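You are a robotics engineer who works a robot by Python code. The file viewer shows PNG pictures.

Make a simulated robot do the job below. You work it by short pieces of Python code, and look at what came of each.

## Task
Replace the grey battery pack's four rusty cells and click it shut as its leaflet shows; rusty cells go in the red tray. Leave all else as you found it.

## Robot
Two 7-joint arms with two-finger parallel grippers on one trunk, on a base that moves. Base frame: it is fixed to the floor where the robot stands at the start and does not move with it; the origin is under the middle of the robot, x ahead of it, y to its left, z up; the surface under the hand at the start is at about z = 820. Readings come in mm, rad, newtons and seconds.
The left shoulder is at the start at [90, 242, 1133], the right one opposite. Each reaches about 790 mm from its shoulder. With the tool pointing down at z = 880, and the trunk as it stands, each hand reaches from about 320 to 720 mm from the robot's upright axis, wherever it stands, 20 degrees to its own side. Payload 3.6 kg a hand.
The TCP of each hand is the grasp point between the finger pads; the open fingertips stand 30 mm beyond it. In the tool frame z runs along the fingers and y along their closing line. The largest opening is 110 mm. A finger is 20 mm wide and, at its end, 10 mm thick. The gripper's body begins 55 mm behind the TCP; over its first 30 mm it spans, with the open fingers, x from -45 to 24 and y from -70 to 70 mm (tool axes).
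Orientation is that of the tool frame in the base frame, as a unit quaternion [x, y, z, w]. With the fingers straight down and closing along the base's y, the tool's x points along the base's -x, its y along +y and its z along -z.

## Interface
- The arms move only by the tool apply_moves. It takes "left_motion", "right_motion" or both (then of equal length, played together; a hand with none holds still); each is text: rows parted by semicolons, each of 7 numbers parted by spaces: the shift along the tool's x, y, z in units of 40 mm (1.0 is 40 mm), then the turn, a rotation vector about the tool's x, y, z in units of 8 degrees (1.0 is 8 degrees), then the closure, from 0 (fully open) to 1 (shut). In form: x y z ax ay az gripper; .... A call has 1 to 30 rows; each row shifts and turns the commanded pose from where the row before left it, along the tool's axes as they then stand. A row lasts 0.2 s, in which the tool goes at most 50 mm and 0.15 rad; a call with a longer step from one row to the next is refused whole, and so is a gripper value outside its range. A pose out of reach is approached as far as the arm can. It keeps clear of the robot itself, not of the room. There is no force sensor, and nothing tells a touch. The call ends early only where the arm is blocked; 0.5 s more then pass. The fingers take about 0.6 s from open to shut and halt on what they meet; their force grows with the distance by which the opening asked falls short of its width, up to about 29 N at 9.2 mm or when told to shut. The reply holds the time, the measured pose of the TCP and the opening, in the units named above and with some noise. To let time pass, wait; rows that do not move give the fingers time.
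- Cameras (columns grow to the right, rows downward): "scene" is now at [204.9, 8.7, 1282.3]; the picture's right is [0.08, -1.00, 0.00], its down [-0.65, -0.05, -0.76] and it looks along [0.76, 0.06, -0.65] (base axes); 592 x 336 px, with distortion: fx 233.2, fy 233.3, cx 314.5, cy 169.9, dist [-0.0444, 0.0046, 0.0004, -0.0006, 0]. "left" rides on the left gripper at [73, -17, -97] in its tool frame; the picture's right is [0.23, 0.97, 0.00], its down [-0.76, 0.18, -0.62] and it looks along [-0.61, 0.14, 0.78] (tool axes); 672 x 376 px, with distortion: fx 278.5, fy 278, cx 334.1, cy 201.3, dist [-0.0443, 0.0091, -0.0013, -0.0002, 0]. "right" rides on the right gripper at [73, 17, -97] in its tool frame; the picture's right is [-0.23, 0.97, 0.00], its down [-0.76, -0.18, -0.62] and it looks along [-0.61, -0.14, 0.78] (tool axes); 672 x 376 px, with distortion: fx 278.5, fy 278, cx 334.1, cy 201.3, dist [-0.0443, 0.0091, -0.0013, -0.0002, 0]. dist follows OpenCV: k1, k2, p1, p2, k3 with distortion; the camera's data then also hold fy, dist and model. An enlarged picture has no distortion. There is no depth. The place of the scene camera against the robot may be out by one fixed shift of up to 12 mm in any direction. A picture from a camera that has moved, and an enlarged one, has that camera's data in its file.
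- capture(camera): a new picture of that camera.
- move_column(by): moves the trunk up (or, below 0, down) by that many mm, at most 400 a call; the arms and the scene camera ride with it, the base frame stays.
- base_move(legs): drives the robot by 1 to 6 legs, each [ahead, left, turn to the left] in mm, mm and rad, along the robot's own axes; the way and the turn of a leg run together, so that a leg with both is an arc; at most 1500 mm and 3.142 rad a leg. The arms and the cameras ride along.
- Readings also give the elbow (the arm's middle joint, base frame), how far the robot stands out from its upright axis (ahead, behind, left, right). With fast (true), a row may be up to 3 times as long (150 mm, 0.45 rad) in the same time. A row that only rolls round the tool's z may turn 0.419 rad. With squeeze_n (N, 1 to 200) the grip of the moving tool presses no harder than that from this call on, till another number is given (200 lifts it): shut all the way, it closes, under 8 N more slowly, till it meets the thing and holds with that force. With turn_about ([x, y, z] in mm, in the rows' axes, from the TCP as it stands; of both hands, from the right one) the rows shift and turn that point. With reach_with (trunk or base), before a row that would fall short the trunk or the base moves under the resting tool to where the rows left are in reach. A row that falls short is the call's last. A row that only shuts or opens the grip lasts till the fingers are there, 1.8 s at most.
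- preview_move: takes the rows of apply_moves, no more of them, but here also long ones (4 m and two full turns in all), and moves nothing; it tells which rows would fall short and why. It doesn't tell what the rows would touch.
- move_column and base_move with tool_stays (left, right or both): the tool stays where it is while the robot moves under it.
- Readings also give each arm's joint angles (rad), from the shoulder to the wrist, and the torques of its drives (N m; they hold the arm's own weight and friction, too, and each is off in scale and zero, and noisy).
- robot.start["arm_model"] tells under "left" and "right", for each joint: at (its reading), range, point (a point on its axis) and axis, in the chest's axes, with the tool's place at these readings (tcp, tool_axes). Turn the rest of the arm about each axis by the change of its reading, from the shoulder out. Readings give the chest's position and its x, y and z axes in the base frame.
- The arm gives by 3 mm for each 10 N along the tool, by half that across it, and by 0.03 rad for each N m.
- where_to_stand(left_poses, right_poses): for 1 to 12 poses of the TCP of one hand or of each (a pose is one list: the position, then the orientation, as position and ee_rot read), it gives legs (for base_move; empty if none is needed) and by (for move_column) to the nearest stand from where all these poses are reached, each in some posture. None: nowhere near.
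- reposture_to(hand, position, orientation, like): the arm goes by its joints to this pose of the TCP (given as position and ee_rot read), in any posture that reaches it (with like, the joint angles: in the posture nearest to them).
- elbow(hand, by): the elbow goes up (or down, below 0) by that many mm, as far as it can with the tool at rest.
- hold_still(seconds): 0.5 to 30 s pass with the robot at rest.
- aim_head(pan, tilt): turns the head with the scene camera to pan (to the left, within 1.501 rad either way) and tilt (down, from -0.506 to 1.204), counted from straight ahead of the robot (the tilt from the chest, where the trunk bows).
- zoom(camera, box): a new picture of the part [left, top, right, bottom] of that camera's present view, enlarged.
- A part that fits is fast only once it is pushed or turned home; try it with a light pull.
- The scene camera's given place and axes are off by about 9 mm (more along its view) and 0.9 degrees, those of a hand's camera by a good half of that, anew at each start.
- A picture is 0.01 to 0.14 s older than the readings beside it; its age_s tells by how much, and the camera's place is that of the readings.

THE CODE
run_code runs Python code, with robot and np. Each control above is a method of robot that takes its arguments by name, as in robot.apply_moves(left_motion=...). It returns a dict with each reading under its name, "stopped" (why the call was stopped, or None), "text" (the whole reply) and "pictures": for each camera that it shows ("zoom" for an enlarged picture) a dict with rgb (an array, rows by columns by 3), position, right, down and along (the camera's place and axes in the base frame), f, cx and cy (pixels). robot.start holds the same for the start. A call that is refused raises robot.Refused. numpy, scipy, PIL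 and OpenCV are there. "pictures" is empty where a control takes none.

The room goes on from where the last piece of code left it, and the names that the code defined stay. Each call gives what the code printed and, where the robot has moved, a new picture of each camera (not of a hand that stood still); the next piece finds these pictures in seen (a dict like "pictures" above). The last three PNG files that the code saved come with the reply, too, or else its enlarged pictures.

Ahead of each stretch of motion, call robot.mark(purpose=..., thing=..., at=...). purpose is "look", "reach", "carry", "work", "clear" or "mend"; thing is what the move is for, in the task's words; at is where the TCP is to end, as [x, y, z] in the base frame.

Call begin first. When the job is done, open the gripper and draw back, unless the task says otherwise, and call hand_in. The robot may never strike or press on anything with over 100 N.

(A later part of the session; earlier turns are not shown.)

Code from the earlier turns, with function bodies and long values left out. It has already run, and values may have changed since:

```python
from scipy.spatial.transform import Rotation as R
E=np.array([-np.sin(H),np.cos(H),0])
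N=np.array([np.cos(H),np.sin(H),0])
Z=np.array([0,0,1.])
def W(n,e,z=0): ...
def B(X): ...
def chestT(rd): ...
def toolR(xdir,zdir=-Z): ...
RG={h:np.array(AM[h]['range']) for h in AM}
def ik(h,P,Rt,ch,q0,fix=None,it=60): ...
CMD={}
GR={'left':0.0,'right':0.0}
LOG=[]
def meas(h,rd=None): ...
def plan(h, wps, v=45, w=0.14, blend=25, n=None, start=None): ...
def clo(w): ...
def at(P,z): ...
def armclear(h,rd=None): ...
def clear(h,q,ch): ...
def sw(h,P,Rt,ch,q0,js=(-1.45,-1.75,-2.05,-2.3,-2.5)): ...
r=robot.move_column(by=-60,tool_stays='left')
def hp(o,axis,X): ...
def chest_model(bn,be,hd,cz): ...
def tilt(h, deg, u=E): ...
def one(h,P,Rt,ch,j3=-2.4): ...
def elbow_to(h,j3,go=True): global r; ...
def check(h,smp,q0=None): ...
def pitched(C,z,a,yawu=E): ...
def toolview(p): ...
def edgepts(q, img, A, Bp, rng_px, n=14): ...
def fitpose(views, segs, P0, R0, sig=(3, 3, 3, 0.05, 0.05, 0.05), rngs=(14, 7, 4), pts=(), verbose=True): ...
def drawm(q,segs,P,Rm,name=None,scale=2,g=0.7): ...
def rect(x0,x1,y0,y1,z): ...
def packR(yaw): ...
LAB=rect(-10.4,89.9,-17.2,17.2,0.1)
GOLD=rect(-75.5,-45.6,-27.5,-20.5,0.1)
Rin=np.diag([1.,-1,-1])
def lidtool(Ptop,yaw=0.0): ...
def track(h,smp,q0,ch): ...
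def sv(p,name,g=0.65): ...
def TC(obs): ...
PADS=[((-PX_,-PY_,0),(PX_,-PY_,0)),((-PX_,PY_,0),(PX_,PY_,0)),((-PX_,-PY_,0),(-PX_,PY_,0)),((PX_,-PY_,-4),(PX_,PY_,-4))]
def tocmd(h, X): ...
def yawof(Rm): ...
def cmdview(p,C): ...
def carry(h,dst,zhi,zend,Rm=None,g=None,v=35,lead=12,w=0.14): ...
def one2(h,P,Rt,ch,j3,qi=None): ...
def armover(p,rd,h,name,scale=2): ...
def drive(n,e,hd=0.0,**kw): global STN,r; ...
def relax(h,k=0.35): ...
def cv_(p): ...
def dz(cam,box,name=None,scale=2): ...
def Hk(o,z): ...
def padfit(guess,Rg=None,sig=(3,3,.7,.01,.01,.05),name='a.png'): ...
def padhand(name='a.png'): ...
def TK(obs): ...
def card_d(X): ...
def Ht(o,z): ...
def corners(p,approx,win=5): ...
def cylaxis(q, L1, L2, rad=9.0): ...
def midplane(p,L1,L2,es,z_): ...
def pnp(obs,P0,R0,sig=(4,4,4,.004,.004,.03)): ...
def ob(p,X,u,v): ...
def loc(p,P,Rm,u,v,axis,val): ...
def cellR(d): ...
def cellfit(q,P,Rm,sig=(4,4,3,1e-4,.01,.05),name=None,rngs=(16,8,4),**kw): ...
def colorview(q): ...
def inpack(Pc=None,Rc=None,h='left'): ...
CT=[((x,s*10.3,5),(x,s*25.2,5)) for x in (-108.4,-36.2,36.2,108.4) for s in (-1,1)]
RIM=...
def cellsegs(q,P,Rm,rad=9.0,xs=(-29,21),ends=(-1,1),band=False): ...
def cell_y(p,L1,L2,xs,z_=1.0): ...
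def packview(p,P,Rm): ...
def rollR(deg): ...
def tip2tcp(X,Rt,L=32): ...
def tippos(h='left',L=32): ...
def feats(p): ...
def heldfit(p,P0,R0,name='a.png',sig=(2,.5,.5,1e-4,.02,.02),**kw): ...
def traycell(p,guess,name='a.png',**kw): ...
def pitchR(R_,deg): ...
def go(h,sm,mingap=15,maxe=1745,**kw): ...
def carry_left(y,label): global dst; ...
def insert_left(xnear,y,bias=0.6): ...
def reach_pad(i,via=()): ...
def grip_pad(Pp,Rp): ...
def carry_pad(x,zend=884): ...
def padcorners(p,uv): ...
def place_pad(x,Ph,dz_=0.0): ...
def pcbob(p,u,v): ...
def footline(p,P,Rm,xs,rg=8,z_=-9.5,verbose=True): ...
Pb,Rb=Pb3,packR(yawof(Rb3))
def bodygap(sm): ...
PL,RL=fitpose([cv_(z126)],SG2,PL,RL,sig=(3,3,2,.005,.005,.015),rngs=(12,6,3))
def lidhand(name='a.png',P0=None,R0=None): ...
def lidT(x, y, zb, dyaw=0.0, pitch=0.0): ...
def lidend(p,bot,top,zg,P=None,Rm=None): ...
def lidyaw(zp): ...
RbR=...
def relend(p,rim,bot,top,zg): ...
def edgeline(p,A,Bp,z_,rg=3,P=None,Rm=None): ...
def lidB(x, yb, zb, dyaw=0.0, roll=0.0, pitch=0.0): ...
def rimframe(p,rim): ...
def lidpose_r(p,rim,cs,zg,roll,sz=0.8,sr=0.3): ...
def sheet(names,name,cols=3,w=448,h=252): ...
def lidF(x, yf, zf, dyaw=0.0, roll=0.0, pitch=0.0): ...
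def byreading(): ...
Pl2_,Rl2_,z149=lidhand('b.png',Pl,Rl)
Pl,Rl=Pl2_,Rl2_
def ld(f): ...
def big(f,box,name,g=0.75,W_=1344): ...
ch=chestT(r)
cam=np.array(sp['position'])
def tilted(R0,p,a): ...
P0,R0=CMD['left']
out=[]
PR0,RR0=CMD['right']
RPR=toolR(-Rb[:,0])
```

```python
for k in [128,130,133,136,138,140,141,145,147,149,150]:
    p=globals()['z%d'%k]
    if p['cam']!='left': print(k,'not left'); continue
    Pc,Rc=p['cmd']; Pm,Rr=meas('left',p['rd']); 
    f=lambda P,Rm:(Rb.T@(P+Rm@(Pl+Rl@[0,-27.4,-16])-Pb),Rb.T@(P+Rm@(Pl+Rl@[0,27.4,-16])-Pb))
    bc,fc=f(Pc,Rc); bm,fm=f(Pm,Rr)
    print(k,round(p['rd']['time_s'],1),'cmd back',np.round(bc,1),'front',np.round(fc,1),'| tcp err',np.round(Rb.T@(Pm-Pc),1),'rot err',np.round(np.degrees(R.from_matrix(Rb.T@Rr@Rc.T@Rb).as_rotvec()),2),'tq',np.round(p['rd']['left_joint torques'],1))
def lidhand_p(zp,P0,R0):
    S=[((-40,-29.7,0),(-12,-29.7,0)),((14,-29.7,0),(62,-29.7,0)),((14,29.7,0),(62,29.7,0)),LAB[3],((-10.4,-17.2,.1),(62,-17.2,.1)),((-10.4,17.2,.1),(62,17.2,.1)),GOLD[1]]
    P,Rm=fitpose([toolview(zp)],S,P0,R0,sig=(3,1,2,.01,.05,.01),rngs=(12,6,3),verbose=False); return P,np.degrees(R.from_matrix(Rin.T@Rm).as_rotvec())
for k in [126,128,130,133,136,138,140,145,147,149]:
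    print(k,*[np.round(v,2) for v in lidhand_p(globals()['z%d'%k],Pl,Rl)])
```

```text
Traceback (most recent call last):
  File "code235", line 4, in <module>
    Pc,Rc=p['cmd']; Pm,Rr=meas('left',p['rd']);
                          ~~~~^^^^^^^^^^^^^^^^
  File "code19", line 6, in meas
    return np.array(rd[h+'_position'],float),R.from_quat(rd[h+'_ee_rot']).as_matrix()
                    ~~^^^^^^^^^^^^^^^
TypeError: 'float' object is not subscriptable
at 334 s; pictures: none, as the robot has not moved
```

```python
for k in [128,130,133,136,138,140,141,145,147,149,150]:
    p=globals()['z%d'%k]
    if p['cam']!='left': print(k,'not left'); continue
    Pc,Rc=p['cmd']; rd=min(LOG,key=lambda d:abs(d['time_s']-p['rd'])); Pm,Rr=meas('left',rd)
    f=lambda P,Rm:(Rb.T@(P+Rm@(Pl+Rl@[0,-27.4,-16])-Pb),Rb.T@(P+Rm@(Pl+Rl@[0,27.4,-16])-Pb))
    bc,fc=f(Pc,Rc); bm,fm=f(Pm,Rr)
    print(k,round(p['rd'],1),'cmd back',np.round(bc,1),'front',np.round(fc,1),'| tcp err',np.round(Rb.T@(Pm-Pc),1),'rot err',np.round(np.degrees(R.from_matrix(Rb.T@Rr@Rc.T@Rb).as_rotvec()),2),'tq',np.round(rd['left_joint torques'],1))
def lidhand_p(zp,P0,R0):
    S=[((-40,-29.7,0),(-12,-29.7,0)),((14,-29.7,0),(62,-29.7,0)),((14,29.7,0),(62,29.7,0)),LAB[3],((-10.4,-17.2,.1),(62,-17.2,.1)),((-10.4,17.2,.1),(62,17.2,.1)),GOLD[1]]
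    P,Rm=fitpose([toolview(zp)],S,P0,R0,sig=(3,1,2,.01,.05,.01),rngs=(12,6,3),verbose=False); return P,np.degrees(R.from_matrix(Rin.T@Rm).as_rotvec())
for k in [126,128,130,133,136,138,140,145,147,149]:
    print(k,*[np.round(v,2) for v in lidhand_p(globals()['z%d'%k],Pl,Rl)])
```

```text
128 312.6 cmd back [  0.3 -27.4  42.3] front [ 0.2 27.4 42. ] | tcp err [ 1.3 -1.6  0.7] rot err [-0.11  0.15  0.15] tq [15.3  0.4  7.2 -2.1  0.1 -0.1 -0.1]
130 313.9 cmd back [  0.2 -27.   18.9] front [-0.2 27.8 18.7] | tcp err [1.4 0.2 0.7] rot err [-0.18 -0.02  0.19] tq [15.8  0.5  7.  -1.7 -0.   0.  -0.1]
133 315.2 cmd back [ -0.8 -26.9   7.4] front [-1.  27.9  7.3] | tcp err [ 0.9 -2.4  5. ] rot err [-0.74 -0.74  0.4 ] tq [13.2  0.6  6.1 -0.3  0.5  0.3 -0.1]
136 317.6 cmd back [ -0.6 -31.5  17.9] front [-0.4 23.1 22.6] | tcp err [ 0.6 -0.8  0.9] rot err [-0.06  0.01  0.22] tq [16.7  0.8  6.3 -2.5  0.2 -0.1 -0.1]
138 319.4 cmd back [  0.4 -25.2   9.9] front [ 0.6 29.4 14.6] | tcp err [-1.6 -1.2  1.3] rot err [-0.07 -0.08  0.32] tq [16.1  0.8  6.7 -1.8  0.   0.  -0.1]
140 320.7 cmd back [  1.3 -26.8   7.9] front [ 1.3 28.   7.8] | tcp err [-0.5  0.1  3.4] rot err [ 0.21 -0.23  0.51] tq [11.8 -1.1  4.2 -1.1 -0.4  0.2 -0.1]
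141 323.8 cmd back [ 40.  -89.5  45. ] front [ 40.  -34.7  44.9] | tcp err [-0.7 -1.1  0. ] rot err [-0.08 -0.42  0.44] tq [17.1 -0.7  7.5 -1.8  0.1 -0.1 -0.1]
145 327.2 cmd back [  1.  -19.2  23.8] front [ 1.  35.3 17.9] | tcp err [-0.2 -1.5  2.3] rot err [ 0.2  -0.15  0.59] tq [14.4 -0.1  6.3 -2.6  0.  -0.  -0.2]
147 329.2 cmd back [  0.7 -26.1  14.5] front [ 0.9 28.4  8.7] | tcp err [ 1.7 -0.6  1.2] rot err [-0.12 -0.01  0.38] tq [14.6  0.4  7.  -1.5 -0.1  0.1 -0.1]
149 331.1 cmd back [ -0.3 -28.2   8.1] front [-0.  26.6  8.1] | tcp err [ 0.1 -1.2  4.1] rot err [-0.68 -0.19  0.23] tq [11.3 -0.2  4.3  0.2  0.6  0.2 -0.1]
150 334.1 cmd back [ 40.  -93.4  55. ] front [ 40.  -38.6  55. ] | tcp err [ 0.2  0.1 -0.8] rot err [ 0.13 -0.14  0.42] tq [17.6  0.   6.8 -1.5 -0.   0.  -0.1]
Traceback (most recent call last):
  File "code236", line 10, in lidhand_p
    P,Rm=fitpose([toolview(zp)],S,P0,R0,sig=(3,1,2,.01,.05,.01),rngs=(12,6,3),verbose=False); return P,np.degrees(R.from_matrix(Rin.T@Rm).as_rotvec())
         ~~~~~~~^^^^^^^^^^^^^^^^^^^^^^^^^^^^^^^^^^^^^^^^^^^^^^^^^^^^^^^^^^^^^^^^^^^^^^^^^^^^
  File "code50", line 28, in fitpose
    for t,a,m in edgepts(q,img,P+Rm@A,P+Rm@Bp,rg): Xs.append(A+t*(Bp-A));uv.append(a);ms.append(m)
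                 ~~~~~~~^^^^^^^^^^^^^^^^^^^^^^^^^
  File "code50", line 6, in edgepts
    ts=np.linspace(0.04,0.96,n); X=A+ts[:,None]*(Bp-A); uv=np.atleast_2d(proj(q,X)); d=np.atleast_2d(proj(q,X+(Bp-A)*1e-3))-uv
                                                                         ~~~~^^^^^
  File "code3", line 22, in proj
    c=(Rc(p)@(X-np.array(p['position'],float)).T).T
       ~~^^^
TypeError: 'numpy.ndarray' object is not callable
at 334 s; pictures: none, as the robot has not moved
```

```python
import linecache,re
src={i:''.join(linecache.getlines('code%d'%i)) for i in range(1,240)}
defs={}
for i,s in src.items():
    for m in re.finditer(r'^def (\w+)\(',s,re.M): defs[m.group(1)]=i
bad=[k for k in defs if not callable(globals().get(k))]
print(bad)
for k in bad:
    s=src[defs[k]]; i=s.index('def %s('%k); print(defs[k],s[i:i+300].split('\ndef ')[0]); print('--')
```

```text
['Rc', 'zs', 'best']
3 def Rc(p): return np.array([p['right'],p['down'],p['along']],float)
--
8 def zs(cam,box,name,scale=2):
    p=zoom(cam,box); save(p,name,scale); return p
zs('scene',[262,117,324,145],'a.png')
zs('scene',[262,142,324,170],'b.png')
zs('scene',[321,117,383,145],'c.png');

--
26 def best(h,P,Rt,ch):
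    o=elbows(h,P,Rt,ch)
    return '   --   ' if o is None else '%3d/%3d '%(o[0],max(o[1]))
for pn in [590,610,630]:
  print('pack n',pn)
  for be in [1280,1340,1400]:
    for cz in [1100,1160,1220]:
      ch=chest_model(42,be,0,cz); s=f'{be} {cz} R:'
      for e in [1210,1256,1
--
at 334 s; pictures: none, as the robot has not moved
```

```python
def Rc(p): return np.array([p['right'],p['down'],p['along']],float)
for k in [128,130,133,136,138,140,145,147,149]:
    print(k,*[np.round(v,2) for v in lidhand_p(globals()['z%d'%k],Pl,Rl)])
last=[i for i in src if src[i]]
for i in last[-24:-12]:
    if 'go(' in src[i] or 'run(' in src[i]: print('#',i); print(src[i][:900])
```

```text
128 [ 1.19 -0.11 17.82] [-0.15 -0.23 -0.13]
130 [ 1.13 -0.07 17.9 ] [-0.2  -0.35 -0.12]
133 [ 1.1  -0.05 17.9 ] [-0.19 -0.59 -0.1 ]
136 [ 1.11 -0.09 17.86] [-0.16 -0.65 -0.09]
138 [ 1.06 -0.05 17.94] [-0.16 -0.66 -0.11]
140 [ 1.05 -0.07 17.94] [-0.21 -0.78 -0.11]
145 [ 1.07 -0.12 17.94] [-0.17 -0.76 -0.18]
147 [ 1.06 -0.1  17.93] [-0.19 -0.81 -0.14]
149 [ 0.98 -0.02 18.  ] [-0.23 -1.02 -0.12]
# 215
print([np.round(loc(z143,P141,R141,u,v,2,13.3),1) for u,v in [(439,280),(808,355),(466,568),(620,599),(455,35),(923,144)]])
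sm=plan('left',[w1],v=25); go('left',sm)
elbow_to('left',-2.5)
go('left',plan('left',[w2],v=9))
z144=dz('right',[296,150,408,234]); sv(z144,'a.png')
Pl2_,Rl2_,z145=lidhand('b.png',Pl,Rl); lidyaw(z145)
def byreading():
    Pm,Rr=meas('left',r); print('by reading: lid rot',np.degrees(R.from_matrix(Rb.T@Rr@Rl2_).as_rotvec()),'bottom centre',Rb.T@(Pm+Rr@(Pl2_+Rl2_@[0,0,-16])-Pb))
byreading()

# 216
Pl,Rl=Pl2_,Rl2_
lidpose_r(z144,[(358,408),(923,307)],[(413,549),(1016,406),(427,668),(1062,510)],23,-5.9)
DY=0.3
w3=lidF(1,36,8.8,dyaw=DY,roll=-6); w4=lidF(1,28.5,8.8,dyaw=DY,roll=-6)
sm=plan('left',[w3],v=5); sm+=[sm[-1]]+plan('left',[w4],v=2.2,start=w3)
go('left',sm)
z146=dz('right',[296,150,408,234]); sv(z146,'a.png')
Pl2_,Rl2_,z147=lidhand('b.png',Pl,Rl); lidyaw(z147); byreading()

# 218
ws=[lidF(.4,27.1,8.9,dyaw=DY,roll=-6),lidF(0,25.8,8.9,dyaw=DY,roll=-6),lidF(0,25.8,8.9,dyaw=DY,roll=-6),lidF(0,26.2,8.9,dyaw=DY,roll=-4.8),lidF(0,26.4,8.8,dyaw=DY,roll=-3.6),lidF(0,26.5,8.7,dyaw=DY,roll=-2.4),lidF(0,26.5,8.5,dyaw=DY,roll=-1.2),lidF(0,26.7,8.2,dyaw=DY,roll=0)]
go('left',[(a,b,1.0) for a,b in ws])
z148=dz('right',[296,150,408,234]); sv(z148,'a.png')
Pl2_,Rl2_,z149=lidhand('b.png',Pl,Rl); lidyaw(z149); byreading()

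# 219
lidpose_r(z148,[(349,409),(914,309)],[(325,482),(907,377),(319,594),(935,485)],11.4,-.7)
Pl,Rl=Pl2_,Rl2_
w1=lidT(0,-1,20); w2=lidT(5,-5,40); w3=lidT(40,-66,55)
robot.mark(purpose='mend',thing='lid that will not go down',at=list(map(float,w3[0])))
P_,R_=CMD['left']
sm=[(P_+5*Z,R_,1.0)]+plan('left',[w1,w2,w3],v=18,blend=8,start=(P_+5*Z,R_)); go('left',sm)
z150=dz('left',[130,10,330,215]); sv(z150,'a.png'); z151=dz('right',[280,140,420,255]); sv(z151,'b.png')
at 334 s; pictures: none, as the robot has not moved
```

```python
print(B(PL),np.degrees(yawof(RL)))
zr=dz('right',[296,150,408,270])
# right camera: pad 3 against the rim
P3=rimframe(zr,[(452,287),(843,212)])
c3=[loc(zr,P3,RbR,u,v,2,13.2) for u,v in [(477,441),(809,392),(835,587),(533,629)]]; print(np.round(c3,1),np.round(np.mean(c3,0),1))
za=dz('left',[150,0,330,230]); sv(za,'a.png')
Pq,Rq=fitpose([cv_(za)],[c for c in CT[4:6]]+[((90,29.7,0),(-60,29.7,0))],Pb,Rb,sig=(2,2,.5,.003,.003,.006),rngs=(6,4,3)); drawm(cv_(za),CT+RIM,Pq,Rq,'b.png')
```

```text
[ 528.65 1498.69  834.89] -90.52699615031109
[[-93.6 -30.2  13.2]
 [-92.6  20.4  13.2]
 [-49.8  19.5  13.2]
 [-50.5 -31.   13.2]] [-71.6  -5.3  13.2]
fit n 42 med 0.1 dx [-1.53  0.58  0.04] deg [-0.04 -0.03 -0.06]
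at 334 s; pictures: a.png, b.png
```

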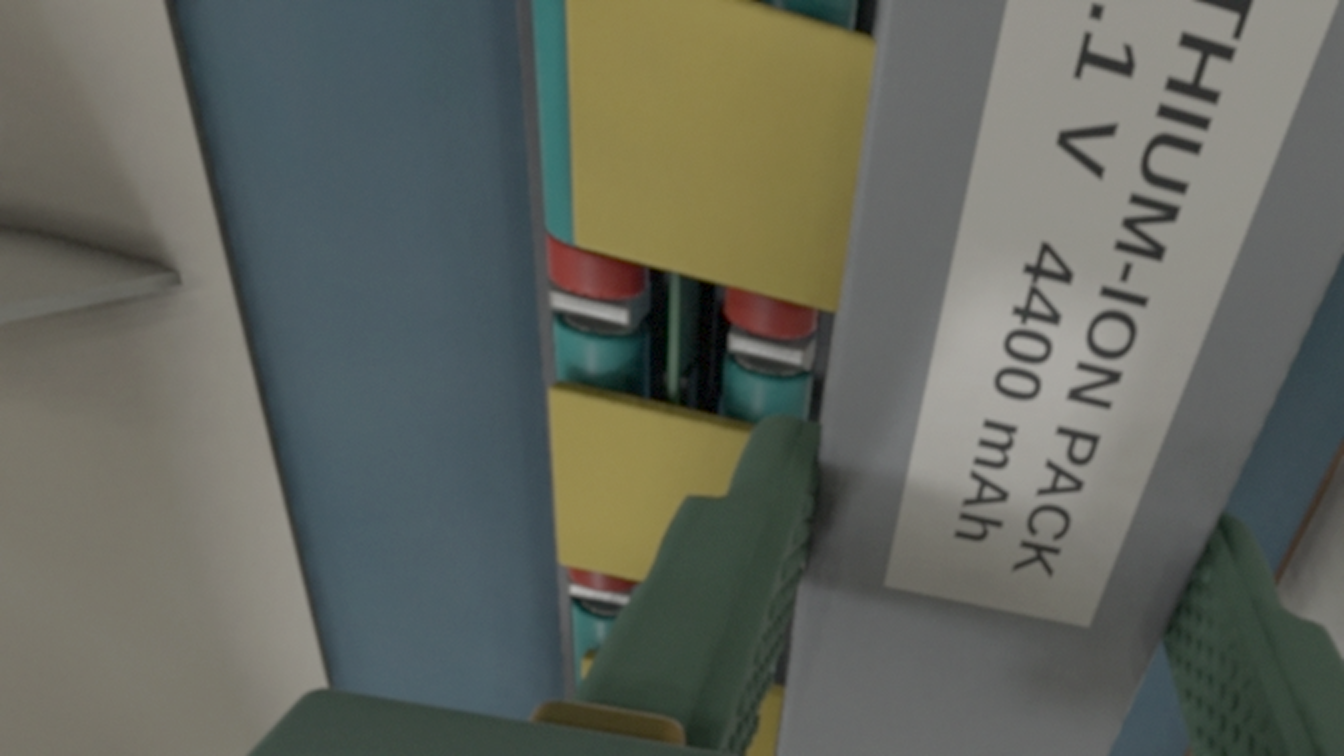

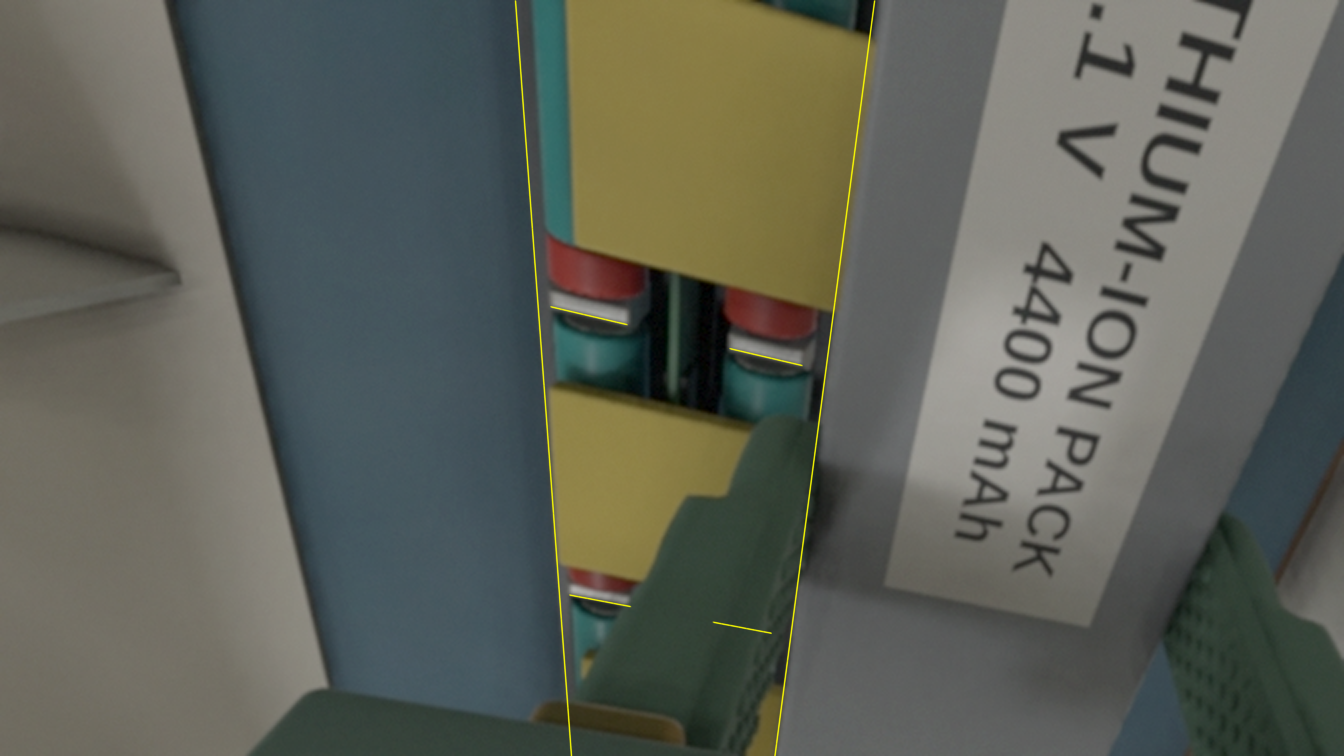

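```python
print([np.round(loc(za,Pq,Rq,u,v,2,13.2),1) for u,v in [(574,243),(568,10),(836,311),(551,388),(562,566),(750,430),(583,660)]])
Rpk=toolR(-N); park=W(545,1500,854)
Rpark=packR(np.radians(-90.5))@Rl.T if False else None
print(np.round(Rl,3),Pl)
```

```text
[array([52.5, 17. , 13.2]), array([88.1, 16.2, 13.2]), array([ 51.7, -31.4,  13.2]), array([22.8, 22.9, 13.2]), array([-21.5,  23.2,  13.2]), array([ 23.2, -17.2,  13.2]), array([-49.8,  19.6,  13.2])]
[[ 1.    0.   -0.02]
 [ 0.   -1.   -0.  ]
 [-0.02  0.   -1.  ]] [ 1.   -0.02 17.97]
at 334 s; pictures: none, as the robot has not moved
```

```python
A=np.array([d['right_position'] for d in LOG[-15:]]); print('right pos std',A.std(0))
A=np.array([d['right_joint angles'] for d in LOG[-15:]]); print('right q std',A.std(0))
for d in LOG[-15:]: print(round(d['time_s'],1),np.round(d['left_joint angles'],3),np.round(B(d['chest position']),1),np.round(B(d['left_position']),0),armclear('left',d))
ch=chestT(r); RPE=toolR(Rb[:,0])
for x in (72.3,0,-72.3):
    P=Pb+Rb@np.array([x,0,2+32]); q=np.array(r['left_joint angles'])
    for j3 in (-1.9,-2.05,-2.15,-2.25,-2.4):
        q[2]=j3; q,ok=ik('left',P,RPE,ch,q,fix=2); c_=clear('left',q,ch); print(x,j3,ok,np.round(q,2),round(c_[0]),np.round(c_[1]))
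```

```text
right pos std [0.51 0.53 0.51]
right q std [0.01 0.   0.   0.   0.   0.   0.  ]
311.4 [ 1.94  0.53 -1.8   1.56  2.21 -1.7  -0.07] [ 119.8 1185.5 1106.1] [ 601. 1335.  908.] 29
312.6 [ 2.26  0.38 -2.3   1.55  2.42 -1.27 -0.35] [ 121.1 1185.9 1108.5] [ 601. 1335.  908.] 59
313.9 [ 2.15  0.42 -2.2   1.55  2.3  -1.32 -0.27] [ 117.7 1187.  1108.7] [ 599. 1335.  884.] 38
315.2 [ 2.12  0.43 -2.15  1.55  2.26 -1.36 -0.23] [ 120.6 1186.8 1105.1] [ 601. 1334.  877.] 32
316.5 [ 2.09  0.41 -2.12  1.43  2.42 -1.48 -0.3 ] [ 120.8 1187.  1105. ] [ 607. 1333.  887.] 40
317.6 [ 2.24  0.28 -2.42  1.42  2.62 -1.25 -0.52] [ 119.1 1186.7 1108.5] [ 608. 1334.  886.] 58
319.4 [ 2.18  0.35 -2.3   1.46  2.5  -1.32 -0.41] [ 120.5 1185.6 1104.8] [ 602. 1333.  878.] 44
320.7 [ 2.12  0.43 -2.17  1.54  2.29 -1.33 -0.27] [ 119.1 1186.4 1108. ] [ 599. 1335.  876.] 34
323.8 [ 2.07  0.42 -2.07  1.22  2.4  -1.55 -0.45] [ 122.1 1186.3 1105. ] [ 664. 1372.  910.] 59
325.3 [ 2.18  0.51 -2.13  1.71  2.15 -1.33 -0.13] [ 120.1 1186.  1107.1] [ 589. 1336.  904.] 37
326.4 [ 2.4   0.33 -2.47  1.71  2.35 -1.   -0.35] [ 120.6 1186.3 1107.2] [ 589. 1336.  904.] 53
327.2 [ 2.35  0.35 -2.44  1.71  2.28 -1.01 -0.31] [ 120.5 1187.  1105.3] [ 589. 1335.  888.] 43
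329.2 [ 2.21  0.45 -2.26  1.68  2.15 -1.16 -0.21] [ 119.9 1184.6 1105.4] [ 596. 1337.  877.] 31
331.1 [ 2.12  0.44 -2.17  1.55  2.27 -1.32 -0.27] [ 119.8 1186.7 1107.8] [ 601. 1334.  877.] 34
334.1 [ 2.07  0.42 -2.05  1.19  2.43 -1.58 -0.45] [ 120.1 1185.6 1105.6] [ 667. 1373.  919.] 62
72.3 -1.9 True [ 1.92  0.68 -1.9   1.58  2.13 -1.57 -0.26] 49 [ 399. 1602. 1121.]
72.3 -2.05 True [ 2.02  0.65 -2.05  1.58  2.17 -1.46 -0.32] 48 [ 401. 1595. 1143.]
72.3 -2.15 True [ 2.08  0.62 -2.15  1.58  2.21 -1.38 -0.36] 47 [ 402. 1588. 1158.]
72.3 -2.25 True [ 2.14  0.58 -2.25  1.58  2.25 -1.3  -0.41] 47 [ 403. 1580. 1173.]
72.3 -2.4 True [ 2.23  0.52 -2.4   1.58  2.33 -1.18 -0.5 ] 47 [ 405. 1564. 1195.]
0 -1.9 True [ 1.92  0.51 -1.9   1.54  2.15 -1.56 -0.14] 21 [ 425. 1554. 1124.]
0 -2.05 True [ 2.02  0.47 -2.05  1.54  2.2  -1.43 -0.2 ] 23 [ 426. 1545. 1148.]
0 -2.15 True [ 2.08  0.44 -2.15  1.54  2.25 -1.34 -0.25] 27 [ 426. 1537. 1165.]
0 -2.25 True [ 2.14  0.4  -2.25  1.54  2.3  -1.26 -0.31] 32 [ 425. 1527. 1181.]
0 -2.4 True [ 2.23  0.32 -2.4   1.54  2.4  -1.13 -0.41] 41 [ 424. 1507. 1204.]
-72.3 -1.9 True [ 1.92  0.32 -1.9   1.45  2.18 -1.54 -0.05] 3 [ 444. 1497. 1125.]
-72.3 -2.05 True [ 2.02  0.28 -2.05  1.45  2.25 -1.41 -0.13] 18 [ 443. 1486. 1151.]
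-72.3 -2.15 True [ 2.08  0.24 -2.15  1.45  2.31 -1.32 -0.18] 29 [ 441. 1477. 1168.]
-72.3 -2.25 True [ 2.14  0.2  -2.25  1.45  2.38 -1.23 -0.25] 39 [ 439. 1466. 1184.]
-72.3 -2.4 True [ 2.22  0.12 -2.4   1.45  2.51 -1.11 -0.37] 49 [ 433. 1445. 1206.]
at 334 s; pictures: none, as the robot has not moved
```

```python
Pl,Rl=Pl2_,Rl2_
Rpk=packR(np.radians(-90))@Rl.T; park=W(546,1501,853.4)
print(np.round(B(Rpk[:,0]),3))
robot.mark(purpose='mend',thing='lid, set aside while the shifted pads are centred',at=list(map(float,park)))
sm=plan('left',[(W(612,1425,914),toolR(np.cos(.25)*E-np.sin(.25)*N)),(W(600,1497,900),toolR(np.cos(1.35)*E-np.sin(1.35)*N)),(W(552,1501,874),Rpk),(at(park,860),Rpk)],v=30,w=0.13,blend=18)
sm+=plan('left',[(park,Rpk)],v=4,start=(at(park,860),Rpk))
bodygap(sm); check('left',sm)
LC=np.array([[x,y,-16] for x in(-114,114) for y in(-30,30)],float)
cs=np.array([[B(P+Rm@(Pl+Rl@c)) for c in LC] for P,Rm,_ in sm]); print('lid n max',cs[...,0].max().round(),'card gap',min(card_d(np.array([P+Rm@(Pl+Rl@c) for c in LC])).min() for P,Rm,_ in sm).round())
for i,(P,Rm,_) in enumerate(sm): print(i,np.round(B(P)),np.round(cs[i][:,1].min()),np.round(cs[i][:,2].min()))
```

```text
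[-1.   -0.   -0.02]
hand gap to card 35 row 13
left rows 17 min card gap 59 at row 14 max elbow e 1670 end elbow [ 332.35 1669.51 1147.05] end q [ 2.14  0.96 -2.21  1.82  2.05 -1.38  1.18] min lim 0.3
lid n max 717.0 card gap 101.0
0 [ 656. 1382.  919.] 1268.0 884.0
1 [ 636. 1402.  916.] 1286.0 881.0
2 [ 621. 1417.  915.] 1300.0 879.0
3 [ 614. 1427.  913.] 1311.0 877.0
4 [ 610. 1439.  911.] 1325.0 875.0
5 [ 608. 1448.  910.] 1338.0 873.0
6 [ 607. 1456.  908.] 1352.0 872.0
7 [ 605. 1464.  906.] 1367.0 870.0
8 [ 604. 1472.  905.] 1384.0 869.0
9 [ 603. 1481.  903.] 1402.0 867.0
10 [ 599. 1491.  900.] 1424.0 864.0
11 [ 591. 1497.  895.] 1442.0 859.0
12 [ 576. 1499.  887.] 1456.0 852.0
13 [ 551. 1501.  871.] 1471.0 837.0
14 [ 546. 1501.  860.] 1471.0 826.0
15 [ 546. 1501.  857.] 1471.0 823.0
16 [ 546. 1501.  853.] 1471.0 819.0
at 334 s; pictures: none, as the robot has not moved
```

```python
go('left',sm)
RPE=toolR(Rb[:,0]); hv=Pb+Rb@np.array([72.3,0,55])
robot.mark(purpose='mend',thing='yellow pad 1, shifted off its cells\' middle',at=list(map(float,Pb+Rb@np.array([72.3,0,33.5]))))
sm=[(park,Rpk,clo(70))]
sm+=[(a,b,float(np.interp(i,[0,4,10],[clo(70),clo(70),clo(78)]))) for i,(a,b,_) in enumerate(plan('left',[(at(park,884)+4*N,Rpk),(W(596,1490,896),toolR(np.cos(1.2)*E-np.sin(1.2)*N)),(hv+4*Z+12*E,RPE),(hv,RPE)],v=26,w=.14,blend=14))]
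bodygap(sm); go('left',sm)
z152=dz('left',[200,20,480,250]); sv(z152,'a.png')
```

```text
rows 17 gap 59 elbow e 1670
t 338.1 stopped None base [  39.45 1182.77] 0.0 chest [ 120.19 1185.69 1108.  ]
  left [ 545.78 1500.07  853.6 ] err [-0.22 -0.93  0.2 ] 0.005 w 59.3 el [ 328.47 1669.92 1144.9 ] q [ 2.1   0.98 -2.16  1.83  2.05 -1.41  1.2 ] tq [12.55 -1.59  7.54  0.06 -0.03  0.06 -0.08]
clear 59
hand gap to card 32 row 2
rows 16 gap 50 elbow e 1672
t 342.0 stopped None base [  39.45 1182.77] 0.0 chest [ 118.75 1185.94 1109.6 ]
  left [ 601.01 1406.01  884.9 ] err [-0.48 -1.28 -0.73] 0.01 w 78.6 el [ 396.15 1605.94 1123.8 ] q [ 1.9   0.69 -1.82  1.58  2.15 -1.66 -0.22] tq [14.57 -0.52  8.25 -0.23 -0.04  0.07 -0.11]
clear 49
at 342 s; pictures: scene, left, a.png
```

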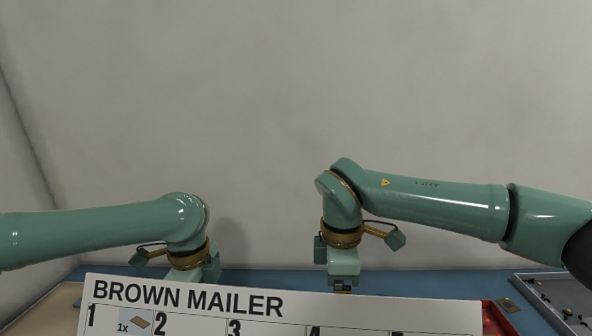

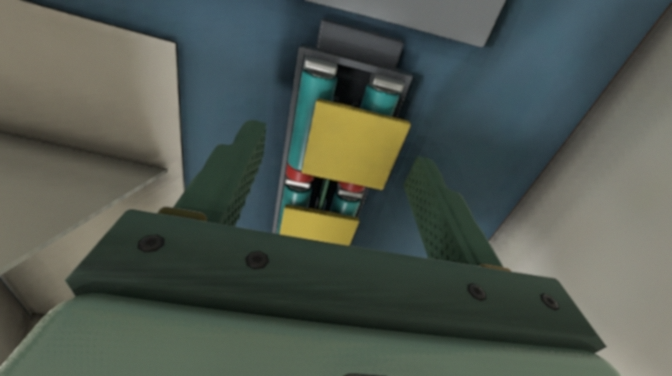

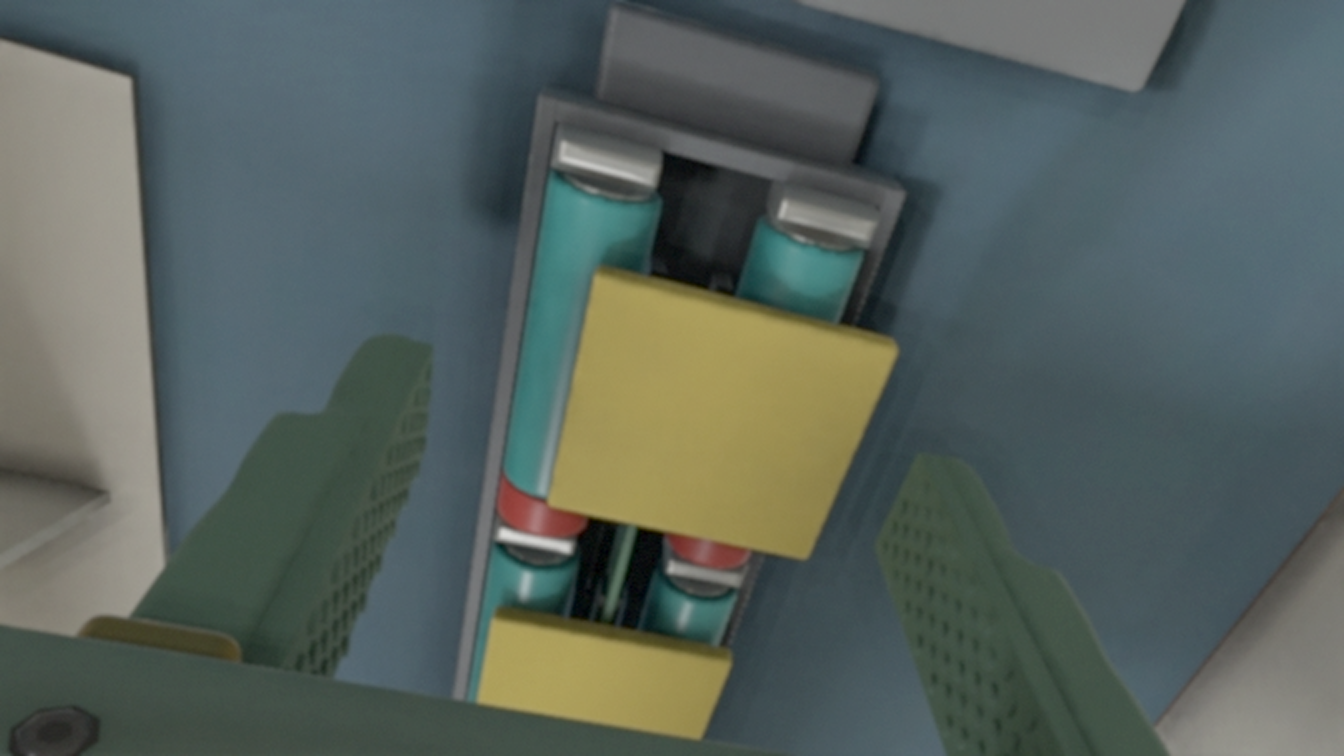

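```python
P1,R1=pnp([ob(z152,(113.9,29.7,0),537,98),ob(z152,(113.9,-29.7,0),906,192),ob(z152,(108.4,25.2,5),561,151),ob(z152,(108.4,10.3,5),657,177),ob(z152,(108.4,-10.3,5),782,209),ob(z152,(108.4,-25.2,5),876,232),ob(z152,(36.2,25.2,5),498,537),ob(z152,(36.2,10.3,5),573,548),ob(z152,(36.2,-10.3,5),668,568),ob(z152,(36.2,-25.2,5),740,580)],Pb,Rb,sig=(3,3,1.5,.004,.004,.01))
print(Rb.T@(P1-Pb))
print([np.round(loc(z152,P1,R1,u,v,2,13.2),1) for u,v in [(594,277),(898,350),(808,560),(547,501),(494,619),(731,659)]])
drawm(cv_(z152),CT+RIM,P1,R1,'a.png')
```

```text
pnp [ 598.31 1335.42  832.19] yaw 1.6 tilt [ 0.09 -0.15] res [ 1.3 -0.3 -0.3  1.2 -0.4  0.2 -0.5 -0.5  0.7 -0.2 -1.9 -0.3  0.4 -0.9 -0.4  0.6  1.4  0.   0.1  0.6]
[0.38 1.23 1.56]
[array([93.9, 16.7, 13.2]), array([ 93.7, -34. ,  13.2]), array([ 50. , -34. ,  13.2]), array([51.7, 17.2, 13.2]), array([21.3, 23.2, 13.2]), array([ 21.8, -26.9,  13.2])]
at 342 s; pictures: a.png
```

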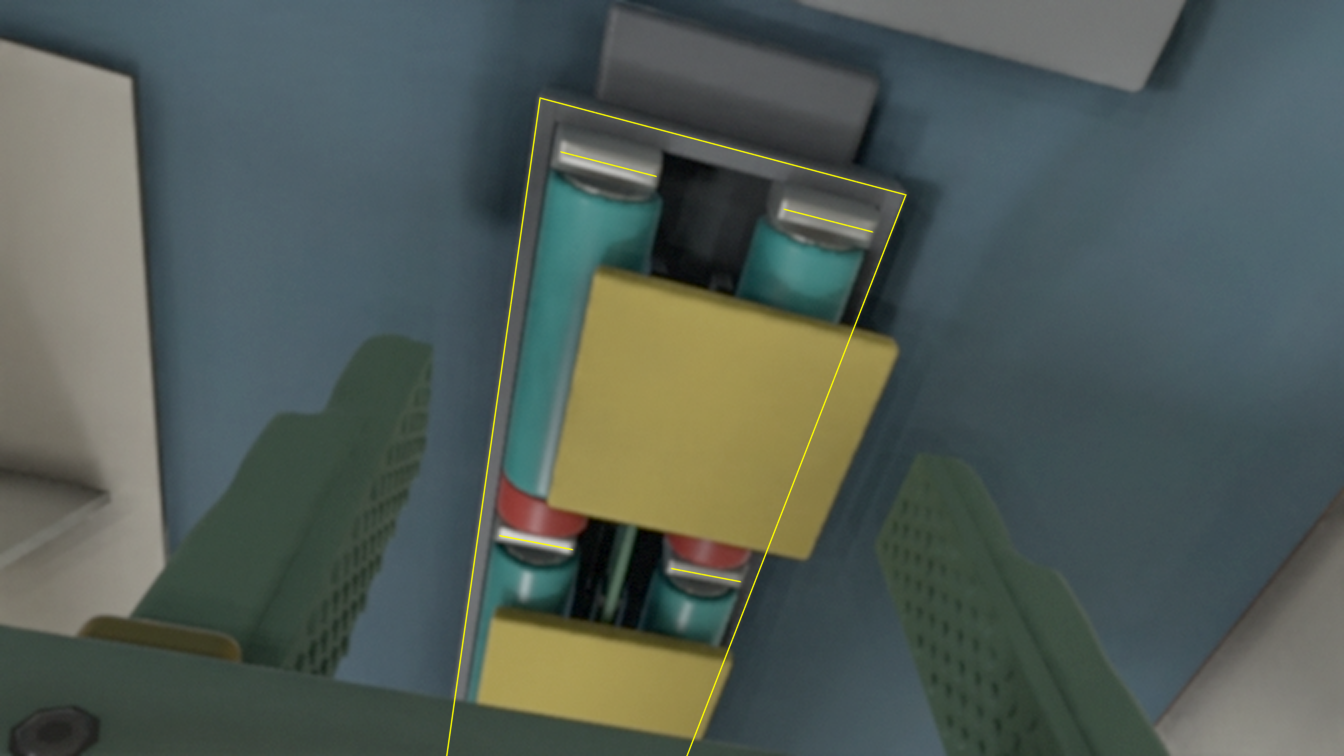

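```python
def pinch(x,y,z,w0=None,v=8):
    gp=Pb+Rb@np.array([x,y,z+32]); g0=GR['left'] if w0 is None else clo(w0)
    sm=plan('left',[(gp,RPE,g0)],v=v)
    go('left',sm+[(gp,RPE,g0),(gp,RPE,1.0)],squeeze_n=6); return gp
gp=pinch(72.3,1.0,2.6)
z153=dz('left',[200,0,480,210]); sv(z153,'a.png')
```

```text
rows 6 gap 49 elbow e 1605
t 345.1 stopped None base [  39.45 1182.77] 0.0 chest [ 118.62 1185.89 1109.6 ]
  left [ 601.67 1407.36  864.8 ] err [ 1.17  0.04 -0.43] 0.01 w 50.5 el [ 395.21 1606.06 1113.7 ] q [ 1.86  0.69 -1.82  1.58  2.1  -1.62 -0.23] tq [15.11  0.04  8.39 -0.41 -0.11 -0.02 -0.16]
clear 49
at 345 s; pictures: scene, left, a.png
```

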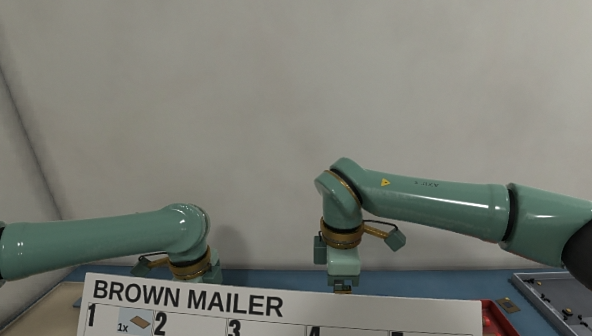

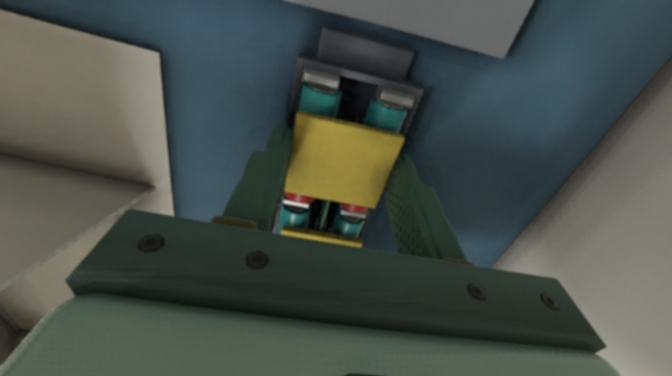

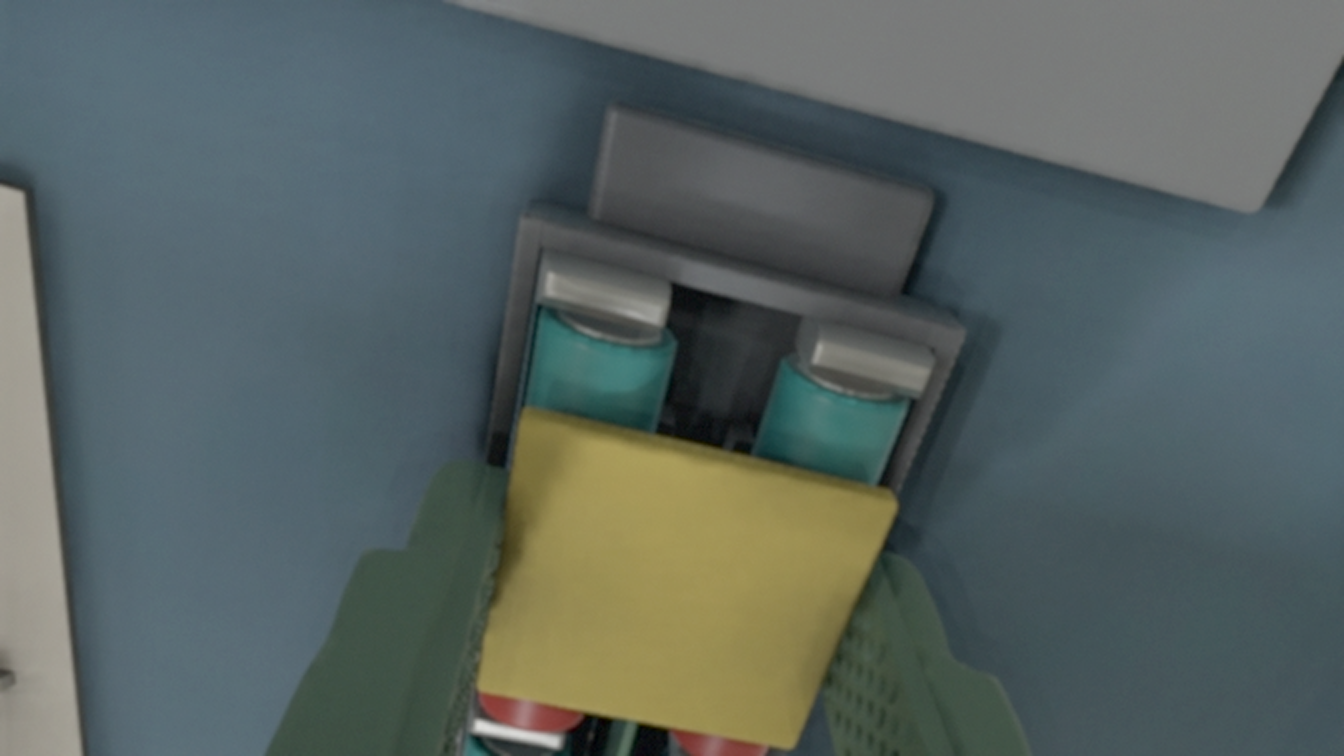

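```python
P1,R1=pnp([ob(z153,(113.9,29.7,0),521,217),ob(z153,(113.9,-29.7,0),966,334),ob(z153,(108.4,25.2,5),546,281),ob(z153,(108.4,10.3,5),667,312),ob(z153,(108.4,-10.3,5),815,349),ob(z153,(108.4,-25.2,5),931,378),ob(z153,(36.2,25.2,5),474,726),ob(z153,(36.2,10.3,5),565,741)],Pb,Rb,sig=(3,3,2,.004,.004,.01))
print(Rb.T@(P1-Pb))
print([np.round(loc(z153,P1,R1,u,v,2,13.2),1) for u,v in [(522,420),(897,506),(795,749),(477,691)]])
P2,R2=fitpose([cv_(z153)],[((113.9,29.7,0),(85,29.7,0)),((113.9,-29.7,0),(90,-29.7,0))]+[((110.9,-27.4,0),(110.9,27.4,0))][:0],P1,R1,sig=(.3,1,1,.003,.003,.006),rngs=(5,3))
print([np.round(loc(z153,P2,R2,u,v,2,13.2),1) for u,v in [(522,420),(897,506),(795,749),(477,691)]])
Pp,Rp=fitpose([cv_(z153)],PADS,P2+R2@[72.3,0,13.2],R2,sig=(2,2,.7,.005,.005,.02),rngs=(6,3)); print(R2.T@(Pp-P2))
im=drawm(cv_(z153),CT+RIM+[(R2.T@(Pp+Rp@np.array(a)-P2),R2.T@(Pp+Rp@np.array(b)-P2)) for a,b in PADS],P2,R2,'a.png')
```

```text
pnp [ 598.5  1334.78  831.15] yaw 1.64 tilt [-0.05 -0.12] res [ 0.5 -0.3  0.  -1.   0.5  0.6 -1.6 -0.2  1.8  0.7 -2.4 -0.3  0.4  0.1 -1.6  0.5]
[-0.26  1.02  0.52]
[array([93.7, 25.2, 13.2]), array([ 93.7, -25.4,  13.2]), array([ 50.3, -25.8,  13.2]), array([49.9, 25.4, 13.2])]
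fit n 26 med 0.09 dx [-0.    0.21  1.13] deg [-0.   -0.02  0.05]
[array([94.2, 24.9, 13.2]), array([ 94.2, -25.3,  13.2]), array([ 51.1, -25.6,  13.2]), array([50.8, 25.1, 13.2])]
fit n 55 med 0.22 dx [ 0.16 -0.14 -0.84] deg [ 0.24  1.76 -0.18]
[72.46 -0.14 12.36]
at 345 s; pictures: a.png
```

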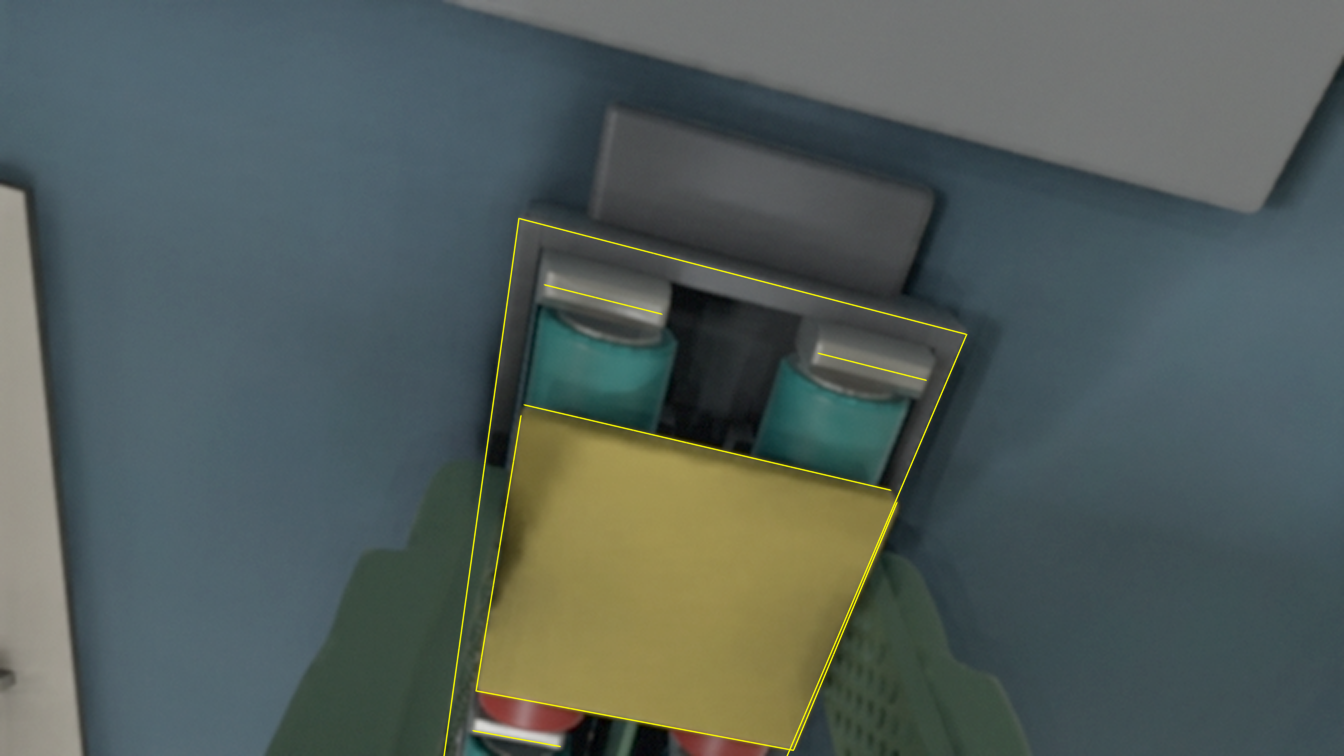

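```python
def slide(x,y,z,w=70):
    P_,R_=CMD['left']; gp=Pb+Rb@np.array([x,y,z+32]); d=(gp-P_)
    return [(P_,R_,clo(w))]+plan('left',[(P_+.2*d+6*Z,RPE,clo(w)),(P_+.8*d+6*Z,RPE,clo(w)),(gp,RPE,clo(w))],v=22,blend=8,start=(P_,R_))[0:0]+[(a,b,clo(w)) for a,b,_ in plan('left',[(P_+.2*d+6*Z,RPE),(P_+.8*d+6*Z,RPE),(gp,RPE)],v=22,blend=8)],gp
sm,gp=slide(0,1.0,2.6); q=check('left',sm)
gap=min(clear('left',qq,chestT(r))[0] for qq in track('left',sm,r['left_joint angles'],chestT(r))); print(gap)
```

```text
left rows 6 min card gap 20 at row 5 max elbow e 1604 end elbow [ 423.19 1557.22 1113.28] end q [ 1.86  0.52 -1.83  1.54  2.12 -1.61 -0.11] min lim 0.74
19.698870558142616
at 345 s; pictures: none, as the robot has not moved
```

```python
robot.mark(purpose='mend',thing='yellow pad 2, to be centred on its cells',at=list(map(float,gp)))
go('left',sm+[(gp,RPE,clo(70)),(gp,RPE,1.0)],squeeze_n=6)
z154=dz('left',[200,20,480,240]); sv(z154,'a.png')
```

```text
rows 8 gap 20 elbow e 1604
t 348.4 stopped None base [  39.45 1182.77] 0.0 chest [ 120.81 1185.83 1107.3 ]
  left [ 598.27 1333.79  864.8 ] err [-0.26 -1.25 -0.43] 0.01 w 50.5 el [ 422.9  1556.99 1119.9 ] q [ 1.88  0.52 -1.84  1.55  2.12 -1.6  -0.1 ] tq [15.19 -0.44  7.88  0.32  0.36 -0.09 -0.11]
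clear 20
at 348 s; pictures: scene, left, a.png
```

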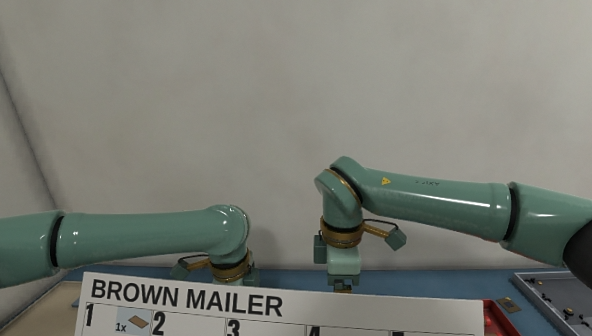

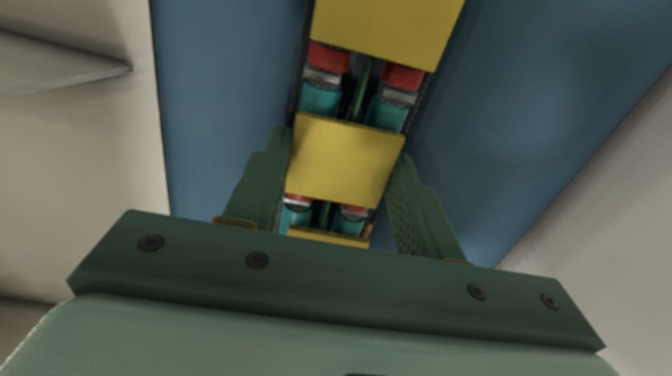

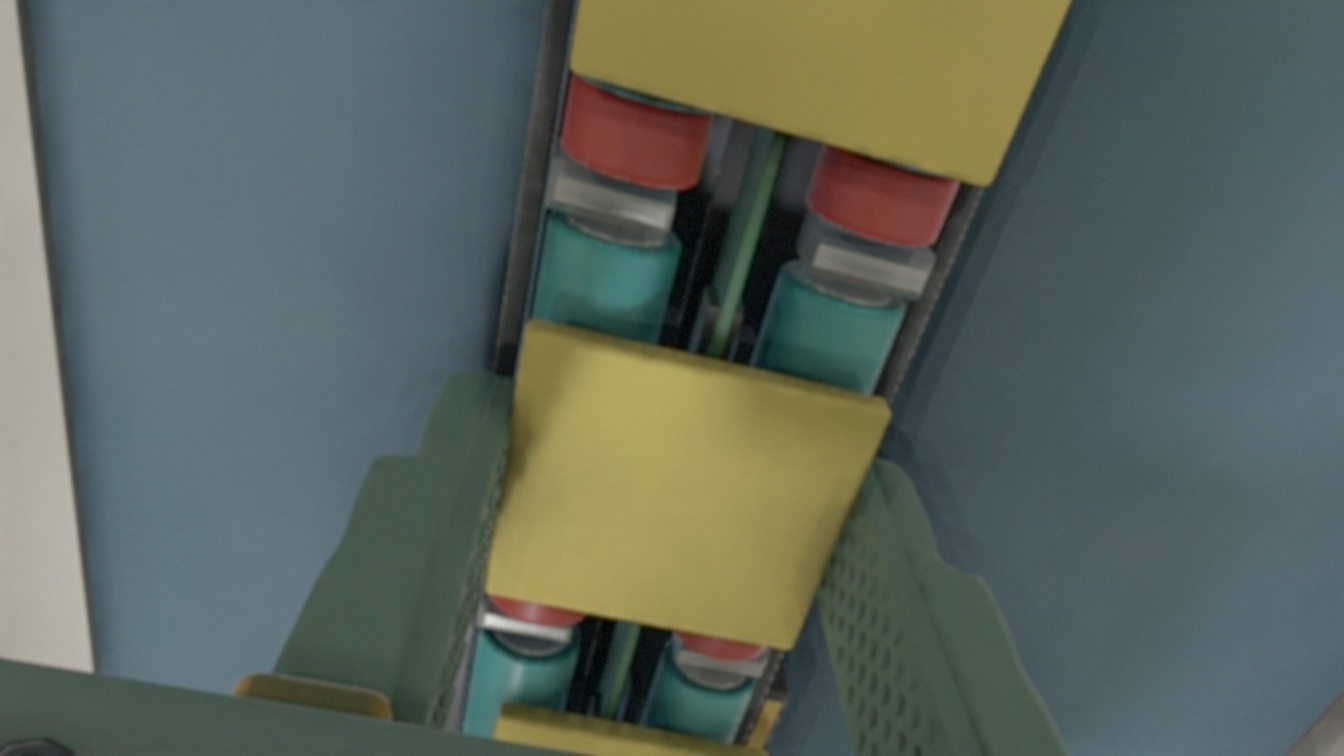

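```python
P1,R1=pnp([ob(z154,(36.2,25.2,5),553,189),ob(z154,(36.2,10.3,5),673,217),ob(z154,(36.2,-10.3,5),816,253),ob(z154,(36.2,-25.2,5),926,281),ob(z154,(-36.2,25.2,5),484,621),ob(z154,(-36.2,10.3,5),570,636),ob(z154,(-36.2,-10.3,5),677,657),ob(z154,(-36.2,-25.2,5),763,672)],Pb,Rb,sig=(3,3,2,.004,.004,.01))
print(Rb.T@(P1-Pb))
P2,R2=fitpose([cv_(z154)],[((60,29.7,0),(14,29.7,0)),((45,-29.7,0),(22,-29.7,0))],P1,R1,sig=(.3,1,.7,.003,.003,.003),rngs=(5,3))
for PP,RR in((P1,R1),(P2,R2)):
    print([np.round(loc(z154,PP,RR,u,v,2,13.2),1)[:2] for u,v in [(526,329),(890,412),(793,648),(487,593),(569,70),(990,185),(578,3),(1069,3)]])
drawm(cv_(z154),CT+RIM,P2,R2,'a.png')
```

```text
pnp [ 598.84 1336.3   831.74] yaw 1.55 tilt [-0.03 -0.11] res [ 1.1 -0.5 -2.3 -0.2  1.2  0.7 -1.7 -0.2  0.5  0.2 -0.4  0.4  2.4  0.1 -1.  -0.2]
[1.27 0.73 1.11]
fit n 21 med 0.08 dx [-0.   -0.31  0.1 ] deg [-0.   -0.01 -0.03]
[array([20.4, 25.7]), array([ 20.4, -25.2]), array([-23.2, -25.9]), array([-23.7,  25.3]), array([50.7, 25.5]), array([ 50.6, -25.5]), array([57.1, 25.6]), array([ 69.3, -25.6])]
[array([20.4, 26. ]), array([ 20.5, -24.9]), array([-23.1, -25.6]), array([-23.6,  25.6]), array([50.7, 25.8]), array([ 50.6, -25.2]), array([57.1, 26. ]), array([ 69.3, -25.2])]
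at 348 s; pictures: a.png
```

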